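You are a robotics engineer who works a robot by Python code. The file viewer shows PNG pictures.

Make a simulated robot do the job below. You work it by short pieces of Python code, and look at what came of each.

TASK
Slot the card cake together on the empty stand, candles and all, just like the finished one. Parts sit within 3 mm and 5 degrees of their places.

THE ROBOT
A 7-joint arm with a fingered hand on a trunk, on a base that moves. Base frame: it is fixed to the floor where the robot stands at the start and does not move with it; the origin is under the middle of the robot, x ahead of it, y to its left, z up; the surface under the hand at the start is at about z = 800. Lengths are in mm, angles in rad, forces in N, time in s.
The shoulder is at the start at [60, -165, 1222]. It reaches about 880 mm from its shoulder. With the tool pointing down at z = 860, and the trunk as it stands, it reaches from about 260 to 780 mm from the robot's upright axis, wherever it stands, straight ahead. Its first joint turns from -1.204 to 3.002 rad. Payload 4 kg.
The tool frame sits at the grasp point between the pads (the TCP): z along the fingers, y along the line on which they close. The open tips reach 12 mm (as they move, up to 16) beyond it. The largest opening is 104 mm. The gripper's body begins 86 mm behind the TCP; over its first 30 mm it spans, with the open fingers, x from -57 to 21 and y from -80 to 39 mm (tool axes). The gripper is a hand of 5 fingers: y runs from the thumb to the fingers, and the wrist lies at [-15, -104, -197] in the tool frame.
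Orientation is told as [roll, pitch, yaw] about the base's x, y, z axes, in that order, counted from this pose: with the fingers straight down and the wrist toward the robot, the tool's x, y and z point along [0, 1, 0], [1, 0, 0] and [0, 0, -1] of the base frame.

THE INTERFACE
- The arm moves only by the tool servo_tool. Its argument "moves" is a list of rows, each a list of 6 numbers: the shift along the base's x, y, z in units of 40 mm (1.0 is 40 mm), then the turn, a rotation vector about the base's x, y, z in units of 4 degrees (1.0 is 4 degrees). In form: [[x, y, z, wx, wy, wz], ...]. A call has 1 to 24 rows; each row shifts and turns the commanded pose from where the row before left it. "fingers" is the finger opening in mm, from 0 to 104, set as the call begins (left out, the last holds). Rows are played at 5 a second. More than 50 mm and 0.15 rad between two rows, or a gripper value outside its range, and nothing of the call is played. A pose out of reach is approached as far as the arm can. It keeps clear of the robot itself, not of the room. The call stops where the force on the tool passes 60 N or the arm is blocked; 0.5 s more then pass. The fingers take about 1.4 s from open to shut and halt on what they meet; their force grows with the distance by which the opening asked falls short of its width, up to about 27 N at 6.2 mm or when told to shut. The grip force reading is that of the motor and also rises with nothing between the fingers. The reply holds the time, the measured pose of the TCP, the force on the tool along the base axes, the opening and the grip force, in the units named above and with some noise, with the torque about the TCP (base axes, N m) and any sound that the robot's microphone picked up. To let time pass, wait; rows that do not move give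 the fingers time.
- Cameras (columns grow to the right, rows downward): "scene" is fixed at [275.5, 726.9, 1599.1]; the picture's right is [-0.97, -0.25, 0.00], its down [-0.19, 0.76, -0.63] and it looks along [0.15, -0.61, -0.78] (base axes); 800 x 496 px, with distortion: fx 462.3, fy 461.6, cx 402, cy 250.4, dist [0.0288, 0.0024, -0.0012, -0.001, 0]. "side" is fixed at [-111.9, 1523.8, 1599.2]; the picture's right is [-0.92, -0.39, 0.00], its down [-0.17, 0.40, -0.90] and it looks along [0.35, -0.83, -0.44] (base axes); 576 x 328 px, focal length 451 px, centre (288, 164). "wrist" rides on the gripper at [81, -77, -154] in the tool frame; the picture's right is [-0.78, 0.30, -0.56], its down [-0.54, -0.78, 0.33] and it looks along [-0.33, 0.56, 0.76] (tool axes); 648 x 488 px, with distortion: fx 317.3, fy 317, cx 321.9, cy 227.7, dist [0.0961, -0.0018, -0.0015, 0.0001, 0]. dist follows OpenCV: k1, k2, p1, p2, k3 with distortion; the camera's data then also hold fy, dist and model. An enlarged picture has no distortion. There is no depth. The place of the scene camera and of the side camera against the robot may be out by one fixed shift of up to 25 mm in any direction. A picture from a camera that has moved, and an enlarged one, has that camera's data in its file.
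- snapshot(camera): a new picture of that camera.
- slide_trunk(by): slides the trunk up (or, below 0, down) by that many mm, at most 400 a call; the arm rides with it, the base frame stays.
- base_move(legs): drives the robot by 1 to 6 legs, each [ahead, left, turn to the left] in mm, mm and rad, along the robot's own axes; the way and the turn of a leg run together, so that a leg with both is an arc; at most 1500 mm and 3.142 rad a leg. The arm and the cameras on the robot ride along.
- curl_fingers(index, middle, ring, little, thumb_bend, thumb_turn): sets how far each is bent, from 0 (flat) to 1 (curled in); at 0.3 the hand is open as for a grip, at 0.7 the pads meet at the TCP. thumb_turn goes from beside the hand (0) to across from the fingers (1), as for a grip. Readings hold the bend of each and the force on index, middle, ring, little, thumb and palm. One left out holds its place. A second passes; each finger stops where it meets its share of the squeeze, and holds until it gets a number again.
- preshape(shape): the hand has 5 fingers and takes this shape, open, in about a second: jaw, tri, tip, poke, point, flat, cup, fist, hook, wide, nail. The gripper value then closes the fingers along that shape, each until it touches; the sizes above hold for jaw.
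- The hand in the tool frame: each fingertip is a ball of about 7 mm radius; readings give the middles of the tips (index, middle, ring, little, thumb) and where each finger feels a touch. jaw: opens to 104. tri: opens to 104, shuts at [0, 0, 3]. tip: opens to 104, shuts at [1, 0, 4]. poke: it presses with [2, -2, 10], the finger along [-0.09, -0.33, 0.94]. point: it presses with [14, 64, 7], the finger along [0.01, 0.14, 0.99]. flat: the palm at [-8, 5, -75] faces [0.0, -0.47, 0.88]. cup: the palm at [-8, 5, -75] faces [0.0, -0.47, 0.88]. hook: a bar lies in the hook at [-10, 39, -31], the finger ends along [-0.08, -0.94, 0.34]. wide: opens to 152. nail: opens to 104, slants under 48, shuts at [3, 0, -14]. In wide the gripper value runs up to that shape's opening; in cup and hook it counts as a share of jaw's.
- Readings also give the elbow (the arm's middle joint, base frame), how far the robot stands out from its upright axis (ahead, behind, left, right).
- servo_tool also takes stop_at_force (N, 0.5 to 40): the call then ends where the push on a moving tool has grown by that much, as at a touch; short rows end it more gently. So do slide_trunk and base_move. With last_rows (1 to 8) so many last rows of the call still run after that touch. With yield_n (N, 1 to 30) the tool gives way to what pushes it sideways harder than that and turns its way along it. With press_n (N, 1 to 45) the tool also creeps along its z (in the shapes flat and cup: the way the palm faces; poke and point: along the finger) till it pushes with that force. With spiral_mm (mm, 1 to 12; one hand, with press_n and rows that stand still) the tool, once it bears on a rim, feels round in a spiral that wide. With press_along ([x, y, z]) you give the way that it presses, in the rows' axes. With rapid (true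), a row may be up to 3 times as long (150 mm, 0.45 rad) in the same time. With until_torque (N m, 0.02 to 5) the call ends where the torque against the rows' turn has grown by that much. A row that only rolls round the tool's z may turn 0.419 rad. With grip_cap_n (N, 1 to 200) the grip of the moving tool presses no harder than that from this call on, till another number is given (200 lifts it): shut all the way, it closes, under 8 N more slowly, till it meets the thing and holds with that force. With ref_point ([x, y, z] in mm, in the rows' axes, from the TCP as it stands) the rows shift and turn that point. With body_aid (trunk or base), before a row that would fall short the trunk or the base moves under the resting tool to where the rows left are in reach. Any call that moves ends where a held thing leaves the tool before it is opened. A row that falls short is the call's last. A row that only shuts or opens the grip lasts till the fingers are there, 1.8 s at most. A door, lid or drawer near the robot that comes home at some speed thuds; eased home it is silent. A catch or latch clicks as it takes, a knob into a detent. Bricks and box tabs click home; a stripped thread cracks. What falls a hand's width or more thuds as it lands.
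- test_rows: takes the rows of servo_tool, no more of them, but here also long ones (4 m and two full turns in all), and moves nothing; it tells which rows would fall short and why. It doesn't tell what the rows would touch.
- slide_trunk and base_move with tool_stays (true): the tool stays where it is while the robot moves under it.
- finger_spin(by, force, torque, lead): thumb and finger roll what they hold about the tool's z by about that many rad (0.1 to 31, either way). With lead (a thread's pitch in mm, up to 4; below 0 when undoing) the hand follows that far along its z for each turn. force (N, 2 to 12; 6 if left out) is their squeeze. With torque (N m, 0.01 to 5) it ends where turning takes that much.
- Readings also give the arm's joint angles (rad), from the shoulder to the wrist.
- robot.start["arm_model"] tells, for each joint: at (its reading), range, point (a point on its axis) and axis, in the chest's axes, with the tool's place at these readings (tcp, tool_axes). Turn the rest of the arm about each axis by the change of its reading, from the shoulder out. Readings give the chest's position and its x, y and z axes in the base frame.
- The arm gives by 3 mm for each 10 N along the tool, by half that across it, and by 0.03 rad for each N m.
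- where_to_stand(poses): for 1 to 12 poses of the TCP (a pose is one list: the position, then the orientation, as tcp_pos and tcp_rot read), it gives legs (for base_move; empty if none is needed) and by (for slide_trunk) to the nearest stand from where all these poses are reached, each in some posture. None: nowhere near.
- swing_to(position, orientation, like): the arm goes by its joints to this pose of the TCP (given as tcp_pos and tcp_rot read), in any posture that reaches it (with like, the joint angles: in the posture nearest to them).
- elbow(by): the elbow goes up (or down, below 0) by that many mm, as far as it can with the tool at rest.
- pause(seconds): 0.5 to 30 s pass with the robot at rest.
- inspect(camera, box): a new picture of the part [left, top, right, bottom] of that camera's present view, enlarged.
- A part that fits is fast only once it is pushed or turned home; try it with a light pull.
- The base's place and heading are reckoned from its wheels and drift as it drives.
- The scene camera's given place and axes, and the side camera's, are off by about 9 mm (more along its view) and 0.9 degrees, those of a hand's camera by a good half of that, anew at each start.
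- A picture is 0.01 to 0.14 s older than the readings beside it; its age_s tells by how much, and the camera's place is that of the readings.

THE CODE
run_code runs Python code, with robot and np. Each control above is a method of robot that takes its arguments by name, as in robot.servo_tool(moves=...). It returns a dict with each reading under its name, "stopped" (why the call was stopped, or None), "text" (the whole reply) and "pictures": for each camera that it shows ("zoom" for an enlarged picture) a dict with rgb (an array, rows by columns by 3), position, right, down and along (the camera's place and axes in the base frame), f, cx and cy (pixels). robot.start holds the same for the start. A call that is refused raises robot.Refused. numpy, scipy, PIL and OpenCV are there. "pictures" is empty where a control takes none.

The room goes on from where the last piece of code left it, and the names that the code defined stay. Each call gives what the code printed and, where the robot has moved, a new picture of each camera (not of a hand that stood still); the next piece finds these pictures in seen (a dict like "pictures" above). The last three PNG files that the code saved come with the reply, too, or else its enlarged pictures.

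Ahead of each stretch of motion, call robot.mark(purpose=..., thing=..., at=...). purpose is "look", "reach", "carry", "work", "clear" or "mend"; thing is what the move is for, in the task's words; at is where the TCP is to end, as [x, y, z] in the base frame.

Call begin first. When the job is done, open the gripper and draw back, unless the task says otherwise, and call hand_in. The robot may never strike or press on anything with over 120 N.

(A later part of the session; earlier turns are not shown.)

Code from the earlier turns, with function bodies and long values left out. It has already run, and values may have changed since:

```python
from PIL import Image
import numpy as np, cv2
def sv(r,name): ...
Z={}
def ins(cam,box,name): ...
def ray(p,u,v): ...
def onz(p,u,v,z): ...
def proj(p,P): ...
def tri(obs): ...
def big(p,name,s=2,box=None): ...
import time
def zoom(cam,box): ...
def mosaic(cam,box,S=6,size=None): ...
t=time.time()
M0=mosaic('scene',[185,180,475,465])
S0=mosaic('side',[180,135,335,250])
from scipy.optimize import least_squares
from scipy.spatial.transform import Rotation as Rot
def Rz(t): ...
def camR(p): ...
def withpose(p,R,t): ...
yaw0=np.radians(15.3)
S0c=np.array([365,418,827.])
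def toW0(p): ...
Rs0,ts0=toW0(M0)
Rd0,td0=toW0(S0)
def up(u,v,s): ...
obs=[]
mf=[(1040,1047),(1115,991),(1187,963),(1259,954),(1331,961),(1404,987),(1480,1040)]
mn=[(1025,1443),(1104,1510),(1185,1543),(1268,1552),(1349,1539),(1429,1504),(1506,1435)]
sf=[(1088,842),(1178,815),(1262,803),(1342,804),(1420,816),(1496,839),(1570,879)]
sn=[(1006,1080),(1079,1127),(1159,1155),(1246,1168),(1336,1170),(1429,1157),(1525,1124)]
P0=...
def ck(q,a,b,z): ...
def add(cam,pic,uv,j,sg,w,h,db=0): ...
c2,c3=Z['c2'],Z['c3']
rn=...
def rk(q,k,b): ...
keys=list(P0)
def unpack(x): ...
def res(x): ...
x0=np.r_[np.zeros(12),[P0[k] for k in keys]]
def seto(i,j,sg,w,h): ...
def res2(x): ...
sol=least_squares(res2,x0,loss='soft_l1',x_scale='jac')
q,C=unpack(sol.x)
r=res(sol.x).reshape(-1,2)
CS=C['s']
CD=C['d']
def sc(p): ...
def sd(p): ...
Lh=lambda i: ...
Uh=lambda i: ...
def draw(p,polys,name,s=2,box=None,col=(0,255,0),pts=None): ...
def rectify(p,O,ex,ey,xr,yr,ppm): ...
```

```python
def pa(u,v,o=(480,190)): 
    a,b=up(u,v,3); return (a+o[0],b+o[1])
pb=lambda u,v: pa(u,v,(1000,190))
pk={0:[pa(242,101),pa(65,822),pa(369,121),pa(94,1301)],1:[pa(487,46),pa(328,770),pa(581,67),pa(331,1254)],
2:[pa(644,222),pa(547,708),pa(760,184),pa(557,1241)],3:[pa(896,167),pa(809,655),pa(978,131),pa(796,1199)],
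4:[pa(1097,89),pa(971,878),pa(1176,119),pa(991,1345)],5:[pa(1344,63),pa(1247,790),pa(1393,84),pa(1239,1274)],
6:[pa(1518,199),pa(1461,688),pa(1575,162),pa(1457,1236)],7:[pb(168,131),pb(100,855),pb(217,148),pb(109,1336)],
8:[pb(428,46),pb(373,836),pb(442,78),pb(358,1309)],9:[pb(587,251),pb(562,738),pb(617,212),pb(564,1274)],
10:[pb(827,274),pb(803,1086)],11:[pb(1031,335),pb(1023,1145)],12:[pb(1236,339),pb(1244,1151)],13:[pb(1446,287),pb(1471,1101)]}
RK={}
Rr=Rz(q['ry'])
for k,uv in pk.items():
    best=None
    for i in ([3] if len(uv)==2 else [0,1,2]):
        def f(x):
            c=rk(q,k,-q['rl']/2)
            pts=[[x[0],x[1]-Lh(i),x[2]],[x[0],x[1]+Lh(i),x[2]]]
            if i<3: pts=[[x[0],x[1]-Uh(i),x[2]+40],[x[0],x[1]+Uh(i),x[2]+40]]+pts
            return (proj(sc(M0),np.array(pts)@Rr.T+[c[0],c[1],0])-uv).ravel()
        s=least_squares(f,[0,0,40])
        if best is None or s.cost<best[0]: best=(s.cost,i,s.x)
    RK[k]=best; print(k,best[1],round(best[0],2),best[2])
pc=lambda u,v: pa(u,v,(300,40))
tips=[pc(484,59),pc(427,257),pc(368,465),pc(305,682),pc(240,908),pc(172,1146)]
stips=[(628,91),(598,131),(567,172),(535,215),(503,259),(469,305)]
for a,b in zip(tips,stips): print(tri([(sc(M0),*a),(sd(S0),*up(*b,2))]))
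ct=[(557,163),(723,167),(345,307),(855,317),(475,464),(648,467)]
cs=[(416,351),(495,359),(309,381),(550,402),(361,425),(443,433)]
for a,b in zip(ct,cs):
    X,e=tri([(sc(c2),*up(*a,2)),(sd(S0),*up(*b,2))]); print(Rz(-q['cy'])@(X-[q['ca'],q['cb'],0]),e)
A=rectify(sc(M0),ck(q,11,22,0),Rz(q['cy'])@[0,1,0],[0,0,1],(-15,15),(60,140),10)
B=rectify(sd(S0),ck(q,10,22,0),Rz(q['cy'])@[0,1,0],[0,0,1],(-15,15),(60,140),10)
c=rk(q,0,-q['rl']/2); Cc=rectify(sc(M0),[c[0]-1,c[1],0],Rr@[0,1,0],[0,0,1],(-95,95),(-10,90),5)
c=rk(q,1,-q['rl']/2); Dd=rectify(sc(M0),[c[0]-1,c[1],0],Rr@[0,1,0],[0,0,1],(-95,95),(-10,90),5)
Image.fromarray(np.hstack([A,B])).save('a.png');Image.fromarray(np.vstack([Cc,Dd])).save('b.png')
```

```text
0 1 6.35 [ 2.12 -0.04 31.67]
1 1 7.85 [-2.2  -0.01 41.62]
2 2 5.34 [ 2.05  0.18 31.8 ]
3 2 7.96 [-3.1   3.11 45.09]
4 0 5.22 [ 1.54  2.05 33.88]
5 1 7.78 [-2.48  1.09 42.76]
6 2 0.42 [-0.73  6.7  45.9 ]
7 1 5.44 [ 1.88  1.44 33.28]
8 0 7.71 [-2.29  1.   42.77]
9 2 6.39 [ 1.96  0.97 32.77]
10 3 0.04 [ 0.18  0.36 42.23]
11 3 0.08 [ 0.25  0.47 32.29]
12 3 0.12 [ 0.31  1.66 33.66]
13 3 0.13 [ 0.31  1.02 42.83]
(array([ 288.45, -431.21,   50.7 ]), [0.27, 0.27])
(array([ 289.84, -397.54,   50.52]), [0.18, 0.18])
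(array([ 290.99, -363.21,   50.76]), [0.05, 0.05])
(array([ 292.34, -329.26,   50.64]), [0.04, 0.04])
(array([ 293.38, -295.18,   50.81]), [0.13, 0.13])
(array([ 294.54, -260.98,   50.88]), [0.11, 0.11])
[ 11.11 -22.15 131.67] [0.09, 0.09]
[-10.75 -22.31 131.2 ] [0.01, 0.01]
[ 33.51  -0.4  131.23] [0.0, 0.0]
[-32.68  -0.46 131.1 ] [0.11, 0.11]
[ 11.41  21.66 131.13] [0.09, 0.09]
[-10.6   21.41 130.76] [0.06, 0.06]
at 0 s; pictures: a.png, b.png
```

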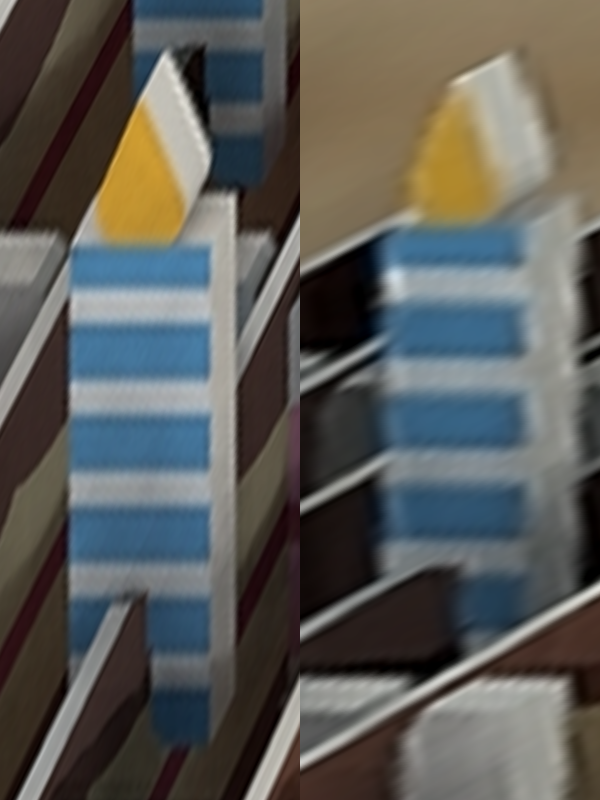

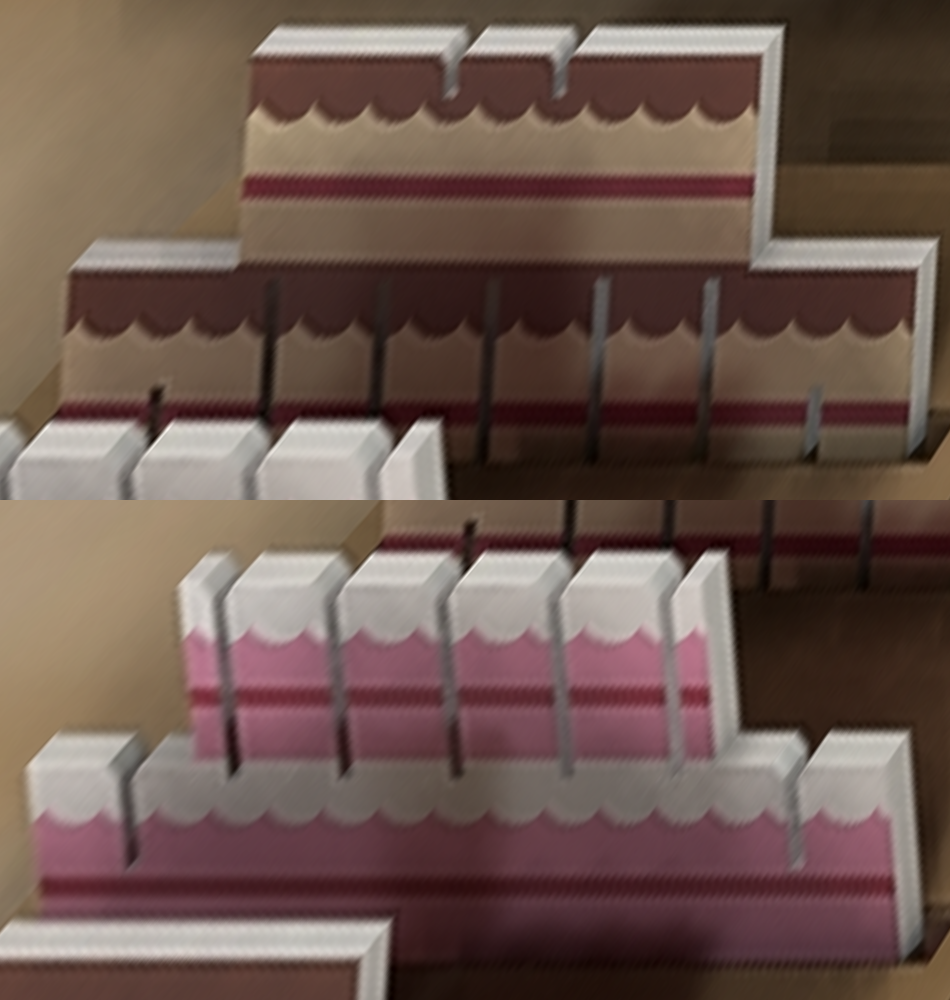

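```python
RKp={}
types={k:RK[k][1] for k in RK}
pink={1,3,5,6,8,10,13}
for k,uv in pk.items():
    i=types[k]; c=rk(q,k,-q['rl']/2); H=(55 if k in pink else 45)
    def f(x):
        pts=[[0,-Lh(i),H],[0,Lh(i),H]]
        if i<3: pts=[[0,-Uh(i),H+40],[0,Uh(i),H+40]]+pts
        P=np.array(pts)@Rot.from_rotvec([0,x[2],0]).as_matrix().T+[x[0],x[1],x[3]]
        return np.r_[(proj(sc(M0),P@Rr.T+[c[0],c[1],0])-uv).ravel(),x[0]/0.5,(x[3]+11.4)/1.0]
    s=least_squares(f,[0,0,0,-11.4]); RKp[k]=s.x
    print(k,'pink' if k in pink else 'brown',i,round(s.cost,2),s.x[[0,1,3]],round(np.degrees(s.x[2]),2))
am=robot.start['arm_model']; AX=np.array(am['axis']);AX/=np.linalg.norm(AX,axis=1)[:,None];PT=np.array(am['point']);Q0=np.array(am['at']);RNG=np.array(am['range'])
TR0=np.array(am['tool_axes']).T; TP0=np.array(am['tcp'])
def fk(qq,full=False):
    R=np.eye(3);t=np.zeros(3);pts=[];axs=[]
    for i in range(7):
        pts.append(R@PT[i]+t);axs.append(R@AX[i])
        Ri=Rot.from_rotvec(AX[i]*(qq[i]-Q0[i])).as_matrix(); t=R@(PT[i]-Ri@PT[i])+t; R=R@Ri
    if full: return R@TR0,R@TP0+t,np.array(pts),np.array(axs)
    return R@TR0,R@TP0+t
RT0=np.array([[0,1,0],[1,0,0],[0,0,-1.]]).T
def ik(R,p,q0):
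    mid=RNG.mean(1);half=(RNG[:,1]-RNG[:,0])/2
    def f(x):
        r,t=fk(x); return np.r_[(t-p),300*Rot.from_matrix(r@R.T).as_rotvec(),2*((x-mid)/half)**3]
    s=least_squares(f,q0,bounds=(RNG[:,0],RNG[:,1]),max_nfev=40)
    return s.x,np.linalg.norm(s.fun[:6]),np.min(np.minimum(s.x-RNG[:,0],RNG[:,1]-s.x))
poses=[((-75,-266,30),0),((237,-266,80),0),((237,-266,190),0),((290,-431,40),0),((290,-261,40),0),((-66,0,40),0),((66,0,190),0),((0,66,45),90),((0,-66,45),90),((0,0,190),90)]
for (a0,b0,h) in [(-462,-307,-15.3),(-420,-100,0),(-420,0,0),(-400,-50,-15),(-440,-100,-15),(-440,0,-15),(-420,80,-15)]:
    out=[]
    for P,y in poses:
        Rb=Rz(np.radians(h)); p=Rb.T@(np.array(P)-[a0,b0,0])+[0,0,827-1222]
        x,e,m=ik(Rb.T@Rz(np.radians(y))@RT0,p,Q0); out.append(m if e<1 else -1)
    print(a0,b0,h,np.array(out))
sp=robot.start['pictures']
for a,b in [((308,181),(258,149)),((213,84),(217,86))]: print(tri([(sc(sp['scene']),*a),(sd(sp['side']),*b)]))
print([onz(sc(M0),u,v,-19) for u,v in [(1590,30),(1705,1690)]])
```

```text
0 brown 1 0.63 [ -0.11   1.03 -11.96] 1.56
1 pink 1 0.41 [ -0.09   1.26 -11.77] -1.97
2 brown 2 0.68 [ -0.03   1.33 -11.74] 1.46
3 pink 2 0.54 [ -0.13   2.03 -11.21] -1.99
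4 brown 0 0.15 [ -0.05   1.79 -11.42] 1.46
5 pink 1 0.1 [ -0.06   1.63 -11.53] -1.92
6 pink 2 1.02 [ -0.21   5.03 -11.17] -0.15
7 brown 1 0.12 [  0.03   1.63 -11.47] 1.59
8 pink 0 0.09 [  0.03   1.53 -11.52] -1.81
9 brown 2 0.1 [ -0.     1.52 -11.52] 1.69
10 pink 3 0.1 [ -0.     1.37 -11.49] 0.17
11 brown 3 0.13 [ -0.     1.43 -11.48] 0.34
12 brown 3 0.12 [  0.     1.62 -11.4 ] 0.4
13 pink 3 0.14 [ -0.     1.59 -11.45] 0.39
-462 -307 -15.3 [ 0.26  0.2   0.24  0.28 -1.   -1.   -1.   -1.   -1.   -1.  ]
-420 -100 0 [-1.    0.58  0.79  0.2   0.73  0.36  0.57 -1.   -1.   -1.  ]
-420 0 0 [-1.    0.55  0.52 -1.    0.49  0.15  0.38  0.   -1.   -1.  ]
-400 -50 -15 [ 0.05  0.74  0.65 -1.    0.57  0.32  0.5   0.08  0.   -1.  ]
-440 -100 -15 [ 0.06  0.69  0.65 -1.    0.44  0.3   0.35 -1.    0.   -1.  ]
-440 0 -15 [ 0.21  0.45  0.4  -1.    0.12  0.23  0.61  0.   -1.    0.  ]
-420 80 -15 [ 0.33  0.23  0.21 -1.   -1.    0.1   0.45  0.   -1.   -1.  ]
(array([ 206.57, -528.94,  -15.24]), [2.07, 2.07])
(array([ 356.19, -513.47,  255.83]), [5.4, 5.4])
[array([-140.89, -516.51,  -19.  ]), array([-116.32,  120.87,  -19.  ])]
at 0 s; pictures: none, as the robot has not moved
```

```python
def rod(a,t):
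    K=np.array([[0,-a[2],a[1]],[a[2],0,-a[0]],[-a[1],a[0],0]]);return np.eye(3)+np.sin(t)*K+(1-np.cos(t))*K@K
def fk(qq,full=False):
    R=np.eye(3);t=np.zeros(3);pts=[];axs=[]
    for i in range(7):
        pts.append(R@PT[i]+t);axs.append(R@AX[i])
        Ri=rod(AX[i],qq[i]-Q0[i]); t=R@(PT[i]-Ri@PT[i])+t; R=R@Ri
    if full: return R@TR0,R@TP0+t,np.array(pts),np.array(axs)
    return R@TR0,R@TP0+t
mid=RNG.mean(1);half=(RNG[:,1]-RNG[:,0])/2
def ik(R,p,q0,n=60):
    x=np.array(q0,float)
    for it in range(n):
        r,t,pts,axs=fk(x,True)
        e=np.r_[(p-t)/300,cv2.Rodrigues(R@r.T)[0].ravel()]
        J=np.vstack([np.cross(axs,t-pts).T/300,axs.T])
        Jp=J.T@np.linalg.inv(J@J.T+1e-4*np.eye(6))
        g=-((x-mid)/half)**7/half*0.3*(it<n-8)
        d=Jp@e+(np.eye(7)-Jp@J)@g
        d*=min(1,0.3/np.abs(d).max()); x=np.clip(x+d,RNG[:,0],RNG[:,1])
    return x,np.linalg.norm(e)*300,np.min(np.minimum(x-RNG[:,0],RNG[:,1]-x))
def ikW(P,y,base,q0=Q0,tilt=0):
    a0,b0,h,dz=base
    Rb=Rz(np.radians(h)); p=Rb.T@(np.array(P)-[a0,b0,0])+[0,0,827-1222-dz]
    return ik(Rb.T@Rz(np.radians(y))@RT0,p,q0)
QF=Q0.copy();QF[4]+=np.pi;QF[5]*=-1;QF[6]+=np.pi
for base in [(-420,-100,0,0),(-420,-100,0,150),(-420,-30,-15,100)]:
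  for q0 in (Q0,QF):
    for y in (0,90,-90):
        x,e,m=ikW((0,0,80),y,base,q0); print(base,y,x,round(e,1),round(m,2),fk(x,True)[2][3])
```

```text
(-420, -100, 0, 0) 0 [ 1.57  0.18 -1.96  2.06 -2.37  1.49 -1.1 ] 0.0 0.45 [ 396.37 -204.89   -6.75]
(-420, -100, 0, 0) 90 [ 1.47  0.49 -1.81  1.86 -1.58  0.69 -3.  ] 120.2 0.0 [ 365.82 -303.95  -33.23]
(-420, -100, 0, 0) -90 [ 1.68 -0.18 -2.05  1.47 -1.39  1.73  0.01] 0.0 0.22 [388.79 -80.9   27.89]
(-420, -100, 0, 0) 0 [ 1.35  0.25 -1.76  2.06  0.65 -1.64  1.86] 0.0 0.36 [ 384.61 -225.16  -74.58]
(-420, -100, 0, 0) 90 [ 1.16  0.51 -1.44  1.87  1.38 -0.97 -0.29] 0.0 0.64 [ 340.38 -310.71 -118.34]
(-420, -100, 0, 0) -90 [ 1.85 -0.29 -2.24  1.47  1.97 -1.53  3.  ] 28.5 0.0 [370.86 -47.9   77.48]
(-420, -100, 0, 150) 0 [ 1.27  0.13 -2.13  1.79 -2.67  1.35 -1.05] 0.0 0.19 [ 379.76 -186.92 -110.19]
(-420, -100, 0, 150) 90 [ 1.31  0.35 -2.06  1.59 -1.58  0.39 -3.  ] 169.5 0.0 [ 370.84 -261.52  -91.13]
(-420, -100, 0, 150) -90 [ 1.22 -0.19 -2.01  1.18 -1.82  1.75 -0.06] 0.0 0.21 [ 366.1   -78.08 -120.91]
(-420, -100, 0, 150) 0 [ 0.77  0.27 -1.57  1.79  0.12 -1.51  1.57] 0.0 0.49 [ 290.19 -233.31 -238.51]
(-420, -100, 0, 150) 90 [ 1.    0.44 -1.63  1.6   1.32 -0.7  -0.49] 0.0 0.84 [ 323.15 -289.02 -171.46]
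(-420, -100, 0, 150) -90 [ 1.05 -0.14 -1.77  1.18  1.04 -1.92  3.  ] 1.7 0.0 [ 347.23  -94.9  -168.23]
(-420, -30, -15, 100) 0 [ 1.31  0.13 -2.04  1.91 -2.67  1.33 -1.28] 0.0 0.19 [ 384.86 -187.56  -93.93]
(-420, -30, -15, 100) 90 [ 1.15  0.32 -1.68  1.59 -1.57  0.81 -3.  ] 253.2 0.0 [ 358.73 -248.38 -134.73]
(-420, -30, -15, 100) -90 [ 1.34 -0.26 -2.03  1.35 -1.8   1.78 -0.13] 0.0 0.14 [372.2  -54.94 -80.77]
(-420, -30, -15, 100) 0 [ 0.88  0.24 -1.61  1.91  0.23 -1.49  1.42] 0.0 0.52 [ 316.5  -224.07 -212.84]
(-420, -30, -15, 100) 90 [ 1.05  0.35 -1.57  1.63  1.47 -0.89 -0.69] 0.0 0.75 [ 341.54 -259.34 -161.53]
(-420, -30, -15, 100) -90 [ 1.26 -0.23 -1.93  1.35  1.22 -1.87  2.98] 0.0 0.02 [ 367.89  -65.95 -106.7 ]
at 0 s; pictures: none, as the robot has not moved
```

```python
poses=[((-75,-266,30),0),((237,-266,80),0),((237,-266,190),0),((290,-431,40),0),((290,-261,40),0),((-66,0,40),0),((66,0,190),0),((0,66,45),90),((0,-66,45),90),((0,0,190),90)]
QN=np.array([0.9,0.3,-1.6,1.8,0.3,-1.4,1.3])
R_=[]
for a0 in (-400,-460):
  for b0 in (-50,-150,-250):
    for h in (-15,0,15):
      for dz in (0,100,170):
        out=[]
        for P,y in poses:
            x,e,m=ikW(P,y,(a0,b0,h,dz),QN if y==0 else np.array([1.05,0.35,-1.57,1.63,1.4,-0.89,-0.6])); out.append(m if e<1 else -1)
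        R_.append((min(out),np.mean(out),a0,b0,h,dz,np.array(out)))
R_.sort(key=lambda t:-t[0])
for r_ in R_[:12]: print(r_[2:])
```

```text
code11:21: RuntimeWarning: divide by zero encountered in scalar divide
  d*=min(1,0.3/np.abs(d).max()); x=np.clip(x+d,RNG[:,0],RNG[:,1])
(-460, -250, 15, 170, array([0.55, 0.97, 0.93, 0.59, 0.48, 0.44, 0.48, 0.44, 0.83, 0.77]))
(-400, -150, 0, 170, array([0.46, 0.95, 0.96, 0.65, 0.74, 0.47, 0.41, 0.5 , 0.86, 0.74]))
(-400, -50, 15, 170, array([0.44, 1.11, 0.87, 0.58, 1.  , 0.47, 0.41, 0.86, 0.76, 0.45]))
(-400, -250, 15, 170, array([0.46, 1.04, 0.83, 1.02, 0.9 , 0.4 , 0.37, 0.5 , 0.88, 0.79]))
(-400, -150, 15, 170, array([0.4 , 1.07, 0.83, 0.89, 1.04, 0.39, 0.36, 0.79, 0.82, 0.58]))
(-460, -150, 0, 100, array([0.36, 0.89, 0.92, 0.35, 0.57, 0.4 , 0.47, 0.49, 0.85, 0.74]))
(-460, -250, 15, 100, array([0.34, 1.01, 0.81, 0.9 , 0.83, 0.34, 0.42, 0.52, 0.9 , 0.79]))
(-460, -150, 15, 170, array([0.49, 1.14, 1.07, 0.31, 0.61, 0.5 , 0.48, 0.74, 1.01, 0.77]))
(-460, -50, 15, 100, array([0.32, 1.17, 1.03, 0.31, 0.87, 0.42, 0.47, 0.87, 0.76, 0.55]))
(-460, -150, 15, 100, array([0.27, 1.14, 0.93, 0.75, 0.91, 0.33, 0.42, 0.81, 0.83, 0.68]))
(-400, -50, 0, 100, array([0.26, 1.09, 0.92, 0.68, 1.02, 0.35, 0.41, 0.83, 0.7 , 0.5 ]))
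(-400, -150, -15, 100, array([0.33, 0.68, 0.74, 0.61, 0.46, 0.36, 0.25, 0.27, 0.63, 0.48]))
at 0 s; pictures: none, as the robot has not moved
```

```python
def show(r,keys=('stopped','clock','tcp_pos','tcp_rot','contact_force','ft_torque','width','grip_force')):
    print({k:(np.round(r[k],3).tolist() if isinstance(r.get(k),(list,np.ndarray)) else r.get(k)) for k in keys})
print([round(ikW(P,y,(-450,-170,5,150),QN if y==0 else np.array([1.05,0.35,-1.57,1.63,1.4,-0.89,-0.6]))[2],2) for P,y in poses])
W0=lambda P: Rz(yaw0)@np.array(P,float)+S0c
robot.mark(purpose='reach',thing='first pink card in the rack',at=W0((-75,-262,200)).round().tolist())
r=robot.slide_trunk(by=150); show(r)
r=robot.base_move(legs=[[0,135,np.radians(20)]]); print(r['text'])
```

```text
[np.float64(0.46), np.float64(0.94), np.float64(0.97), np.float64(0.4), np.float64(0.55), np.float64(0.47), np.float64(0.47), np.float64(0.51), np.float64(0.87), np.float64(0.79)]
{'stopped': None, 'clock': 2.5, 'tcp_pos': [423.7, -309.0, 1176.0], 'tcp_rot': [0.003, 0.001, 0.0], 'contact_force': [0.1, 0.6, -0.2], 'ft_torque': [0.0, 0.01, 0.0], 'width': 103.5, 'grip_force': 0.0}
clock: 4.5
tcp_pos: [481.6, -18.2, 1177.1]
tcp_rot: [0.001, 0.001, 0.352]
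contact_force: [0.2, 0.3, -0.4]
ft_torque: [0.0, 0.02, 0.03]
width: 103.5
grip_force: 0.0
shape: jaw
bend: [0.3, 0.3, 0.3, 0.3, 0.3, 0.97]
finger forces: [0.0, 0.0, 0.1, 0.1, 0.0, 0.1]
fingertips: [[5.7, 58.1, 1.9], [-11.8, 59.7, 3.4], [-27.9, 58.9, -0.3], [-42.6, 56.8, -19.2], [-0.4, -59.4, 2.4]]
joint angles: [1.194, 1.641, -1.19, 2.316, -1.997, 1.072, -2.344]
elbow: [202.6, -325.6, 1380.1]
trunk travel left (down, up): [-866.0, 44.0]
robot x, y, heading: [-26.0, 125.3, 0.348]
stands out: [501.0, 240.0, 240.0, 578.0]
chest position: [-19.1, 122.3, 1371.0]
chest axes: [[0.9392, 0.3433, -0.0013], [-0.3433, 0.9392, 0.0031], [0.0022, -0.0025, 1.0]]
at 5 s; pictures: scene, wrist, side
```

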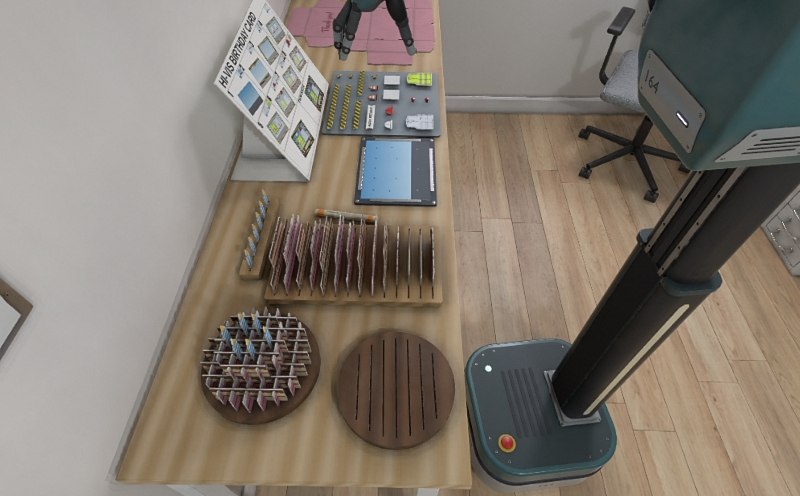

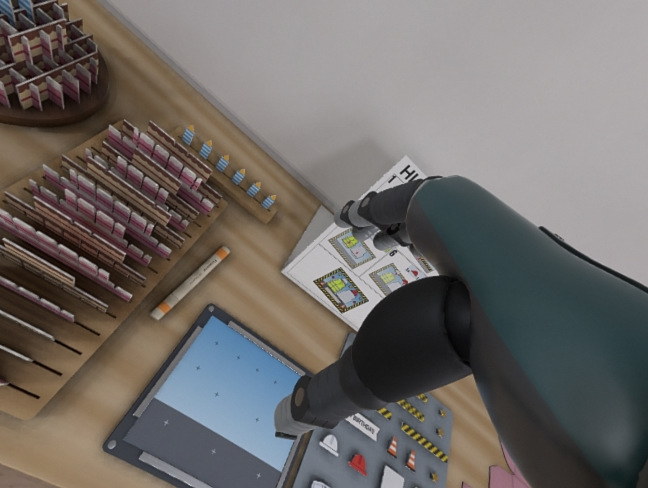

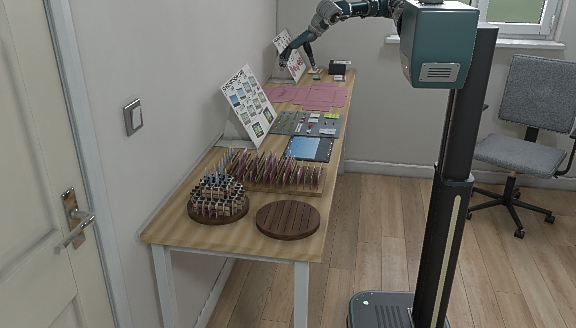

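```python
r1=r
L=[]
for i in range(6):
    r=robot.snapshot(camera='wrist'); p=r['pictures']['wrist']; L.append(p); 
    print(p['position'],np.array(p['along'])*1000,r.get('tcp_pos'),r.get('tcp_rot'))
print(r.keys()); print(r['text'])
Wa=mosaic('wrist',[0,0,320,488],S=3)
big(Wa,'a.png',1)
print(Wa['rgb'].shape,Wa['f'],Wa['cx'],Wa['cy'])
```

```text
[ 381.5   31.3 1330.8] [ 635.3 -122.5 -762.5] None None
[ 381.5   31.3 1330.8] [ 635.3 -122.5 -762.5] None None
[ 381.5   31.3 1330.8] [ 635.3 -122.5 -762.5] None None
[ 381.5   31.3 1330.8] [ 635.3 -122.5 -762.5] None None
[ 381.5   31.3 1330.8] [ 635.3 -122.5 -762.5] None None
[ 381.5   31.3 1330.8] [ 635.3 -122.5 -762.5] None None
dict_keys(['stopped', 'text', 'taken', 'pictures'])
taken
(1440, 952, 3) 981.7625 947.2525512833729 672.8956163936075
at 5 s; pictures: a.png
```

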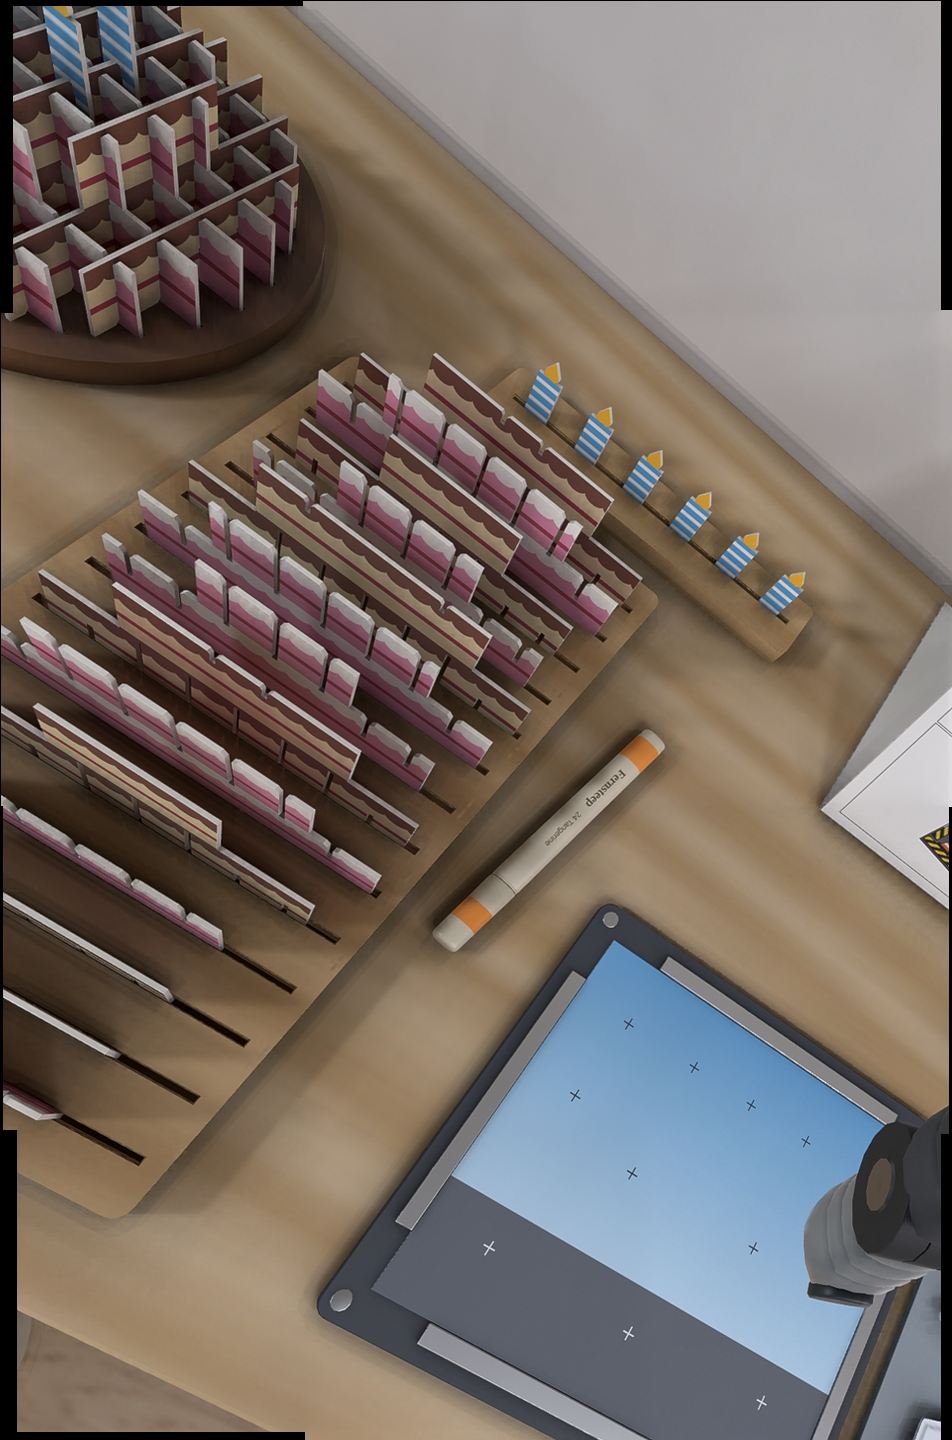

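```python
wp=[];wu=[]
for k,uv in zip(range(13,-1,-1),[(142,1162),(197,1100),(247,1043),(294,990),(337,940),(378,894),(416,851),(453,809),(486,771),(519,735),(549,702),(577,670),(604,638),(630,609)]): wp.append(rk(q,k,-q['rl']));wu.append(uv)
for k,uv in zip(range(7,0,-1),[(35,596),(88,560),(137,526),(183,493),(227,463),(268,434),(306,408)]): wp.append(rk(q,k,0));wu.append(uv)
CT=np.array([tri([(sc(M0),*a),(sd(S0),*up(*b,2))])[0] for a,b in zip(tips,stips)])
for P,uv in zip(CT,[(803,572),(757,533),(710,492),(661,451),(610,407),(557,363)]): wp.append(P);wu.append(uv)
for P,uv in [(ck(q,-58.2,-66,45.5),(82,269)),(ck(q,58.2,-66,45.5),(296,165)),(ck(q,-34.6,-44,85.5),(71,138)),(ck(q,34.6,-44,85.5),(215,78))]: wp.append(P);wu.append(uv)
wp=np.array(wp);wu=np.array(wu,float)
def pnp(p,wp,wu,R0,t0):
    f=lambda x:(proj(withpose(p,Rot.from_rotvec(x[:3]).as_matrix()@R0,t0+x[3:]),wp)-wu).ravel()
    s=least_squares(f,np.zeros(6),loss='soft_l1',x_scale='jac')
    return Rot.from_rotvec(s.x[:3]).as_matrix()@R0,t0+s.x[3:],s.fun.reshape(-1,2)
Rw,tw,e=pnp(Wa,wp,wu,*toW0(Wa)); print(np.sqrt((e**2).mean()),np.abs(e).max(),tw,toW0(Wa)[1])
RBW=camR(Wa)@Rw.T; tBW=np.array(Wa['position'])-RBW@tw
print(np.degrees(Rot.from_matrix(RBW).as_euler('xyz')),tBW)
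def toolR(rot): return Rot.from_euler('xyz',rot).as_matrix()@RT0
# nominal mount
for rr,p in [(robot.start,robot.start['pictures']['wrist']),(r1,Wa)]:
    Rt=toolR(rr['tcp_rot']); print(Rt.T@(np.array(p['position'])-rr['tcp_pos']),(Rt.T@camR(p)*1000).ravel())
# simulate swing
ch=np.array(r1['chest axes']).T; cp=np.array(r1['chest position']); qn=np.array(r1['joint angles'])
tgtW=np.array([-75,-262,170.]); Pt=Rz(yaw0)@tgtW+tBW; Rt=Rz(yaw0-0.037)@RT0
qt,e,m=ik(ch.T@Rt,ch.T@(Pt-cp),QN); print(qt,e,m)
for s in np.linspace(0,1,11):
    R,t,pts,_=fk(qn+(qt-qn)*s,True); f=lambda v:Rz(-yaw0)@(ch@v+cp-tBW)
    print(round(s,1),f(t),f(t+R@[81,-77,-154]),f(pts[5]),f(pts[3]))
```

```text
0.9995279458225629 3.054130280385152 [ -55.23 -373.97  508.  ] [ -86.12 -377.35  503.8 ]
[-0.57  0.25 14.7 ] [339.1  401.54 818.85]
[  79.96  -77.25 -153.24] [-774.95 -536.13 -334.68  298.08 -776.99  554.47 -557.31  329.92  761.94]
[  81.13  -77.05 -153.54] [-775.79 -534.83 -334.84  296.42 -777.34  554.87 -557.04  331.21  761.58]
[ 0.69  0.99 -1.51  2.47  0.1  -1.55  1.63] 4.3127076041552977e-13 0.042809874309342355
0.0 [  26.94 -439.66  359.8 ] [ -56.77 -364.82  513.42] [ -76.17 -462.63  556.99] [-321.2  -669.41  561.16]
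0.1 [  13.69 -328.29  360.03] [ -38.06 -340.13  542.76] [ -72.9  -442.66  531.68] [-300.8  -667.34  551.47]
0.2 [   2.03 -245.46  392.66] [  -9.81 -347.02  553.14] [ -73.22 -422.47  506.88] [-281.63 -663.91  539.83]
0.3 [   6.6  -200.37  434.99] [  17.55 -367.85  524.65] [ -77.   -402.25  482.97] [-263.9  -659.15  526.35]
0.4 [  29.05 -189.16  461.12] [  24.83 -379.38  460.17] [ -84.06 -382.16  460.34] [-247.82 -653.1   511.23]
0.5 [  58.18 -199.23  454.22] [  -0.1  -366.41  384.5 ] [ -94.16 -362.38  439.3 ] [-233.57 -645.79  494.63]
0.6 [  77.41 -216.67  412.85] [ -50.95 -328.56  327.94] [-107.04 -343.06  420.18] [-221.31 -637.26  476.77]
0.7 [  73.96 -232.05  348.63] [-105.89 -277.51  306.3 ] [-122.39 -324.35  403.22] [-211.17 -627.57  457.87]
0.8 [  43.97 -242.65  278.22] [-142.69 -228.69  312.42] [-139.87 -306.38  388.66] [-203.26 -616.77  438.18]
0.9 [  -8.41 -251.    215.79] [-153.7  -193.84  324.56] [-159.13 -289.27  376.65] [-197.66 -604.9   417.93]
1.0 [ -74.98 -261.99  169.97] [-148.94 -178.2   323.97] [-179.79 -273.13  367.32] [-194.41 -592.02  397.39]
at 5 s; pictures: none, as the robot has not moved
```

```python
yawB=np.radians(14.9); tB=np.array([339.1,401.5,819.])
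# level-table estimate of W->base about the rack
Pm=np.array([50,-266,0.]); tB=RBW@Pm+tBW-Rz(yawB)@Pm; print(tB)
r=robot.preshape(shape='tri'); print(r['text'])
tgtW=np.array([-78,-262,125.]); Pt=Rz(yawB)@tgtW+tB; Rt=Rz(yawB-0.037)@RT0
qt,e,m=ik(ch.T@Rt,ch.T@(Pt-cp),QN); print(qt,e,m)
robot.mark(purpose='reach',thing='short pink card',at=Pt.round().tolist())
r=robot.swing_to(position=Pt.tolist(),orientation=[0,0,yawB-0.037],like=qt.tolist()); print(r['text']); r2=r
```

```text
[338.27 401.16 821.29]
clock: 5.4
tcp_pos: [481.7, -18.7, 1177.2]
tcp_rot: [0.001, 0.001, 0.352]
contact_force: [0.1, 0.2, 0.5]
ft_torque: [0.01, 0.03, -0.02]
width: 102.2
grip_force: 0.1
shape: tri
bend: [0.31, 0.3, 0.92, 0.92, 0.3, 0.97]
finger forces: [0.1, 0.0, 0.0, 0.1, 0.1, 0.1]
fingertips: [[8.2, 57.5, 3.2], [-9.0, 59.1, 4.1], [-25.8, -8.3, -50.1], [-37.2, -9.4, -55.2], [-0.4, -59.4, 2.4]]
joint angles: [1.194, 1.641, -1.19, 2.316, -1.995, 1.072, -2.344]
elbow: [207.0, -326.8, 1379.4]
trunk travel left (down, up): [-866.0, 44.0]
robot x, y, heading: [-26.2, 125.6, 0.348]
stands out: [501.0, 240.0, 240.0, 579.0]
chest position: [-20.0, 123.3, 1370.7]
chest axes: [[0.9393, 0.3431, -0.001], [-0.3431, 0.9393, 0.0037], [0.0022, -0.0031, 1.0]]
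[ 0.59  0.96 -1.52  2.37 -0.02 -1.48  1.65] 2.929642751054232e-13 0.1397216873594629
clock: 11.2
tcp_pos: [330.2, 127.3, 946.1]
tcp_rot: [0.0, -0.001, 0.225]
contact_force: [0.3, -0.1, 0.3]
ft_torque: [0.0, 0.0, 0.01]
width: 102.2
grip_force: 0.0
shape: tri
bend: [0.31, 0.3, 0.95, 0.96, 0.3, 0.97]
finger forces: [0.0, 0.0, 0.0, 0.0, 0.0, 0.0]
fingertips: [[8.2, 57.5, 3.2], [-9.0, 59.1, 4.1], [-25.1, -6.6, -54.7], [-36.7, -9.7, -61.9], [-0.8, -60.6, 1.8]]
joint angles: [0.534, 0.958, -1.466, 2.381, -0.03, -1.496, 1.613]
elbow: [285.4, -221.9, 1188.4]
trunk travel left (down, up): [-866.0, 44.0]
robot x, y, heading: [-26.2, 125.5, 0.348]
stands out: [407.0, 240.0, 240.0, 501.0]
chest position: [-20.4, 124.6, 1370.7]
chest axes: [[0.9393, 0.3432, -0.0012], [-0.3432, 0.9393, 0.0027], [0.002, -0.0021, 1.0]]
at 11 s; pictures: scene, wrist, side
```

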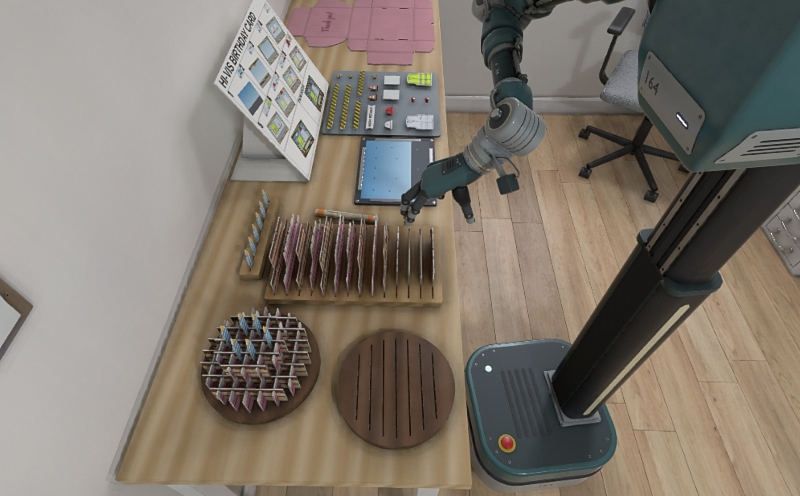

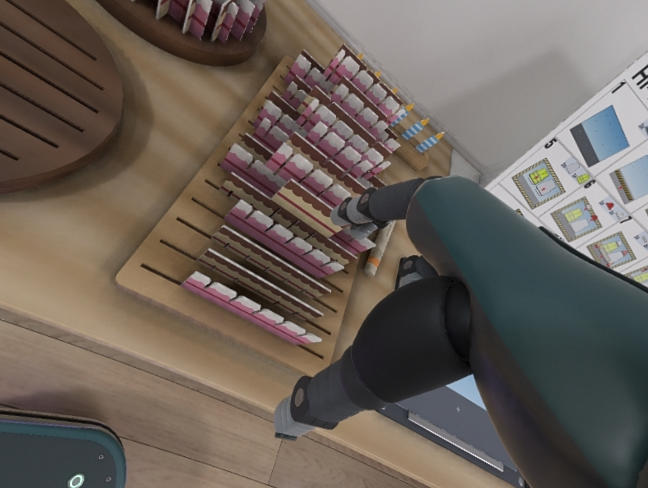

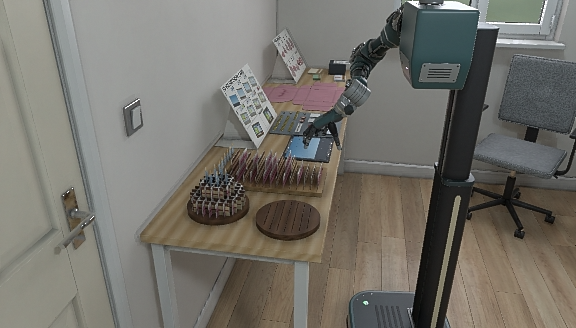

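```python
Wb=mosaic('wrist',[0,0,460,450],S=3)
Hs=zoom('scene',[385,150,518,233]); Hd=zoom('side',[285,105,381,160])
big(Wb,'a.png',1);big(Hs,'b.png',1.5);big(Hd,'c.png',2)
print(Wb['f'],Wb['cx'],Wb['cy'])
```

```text
974.0111111111112 942.4548045405928 676.109043900985
at 11 s; pictures: a.png, b.png, c.png
```

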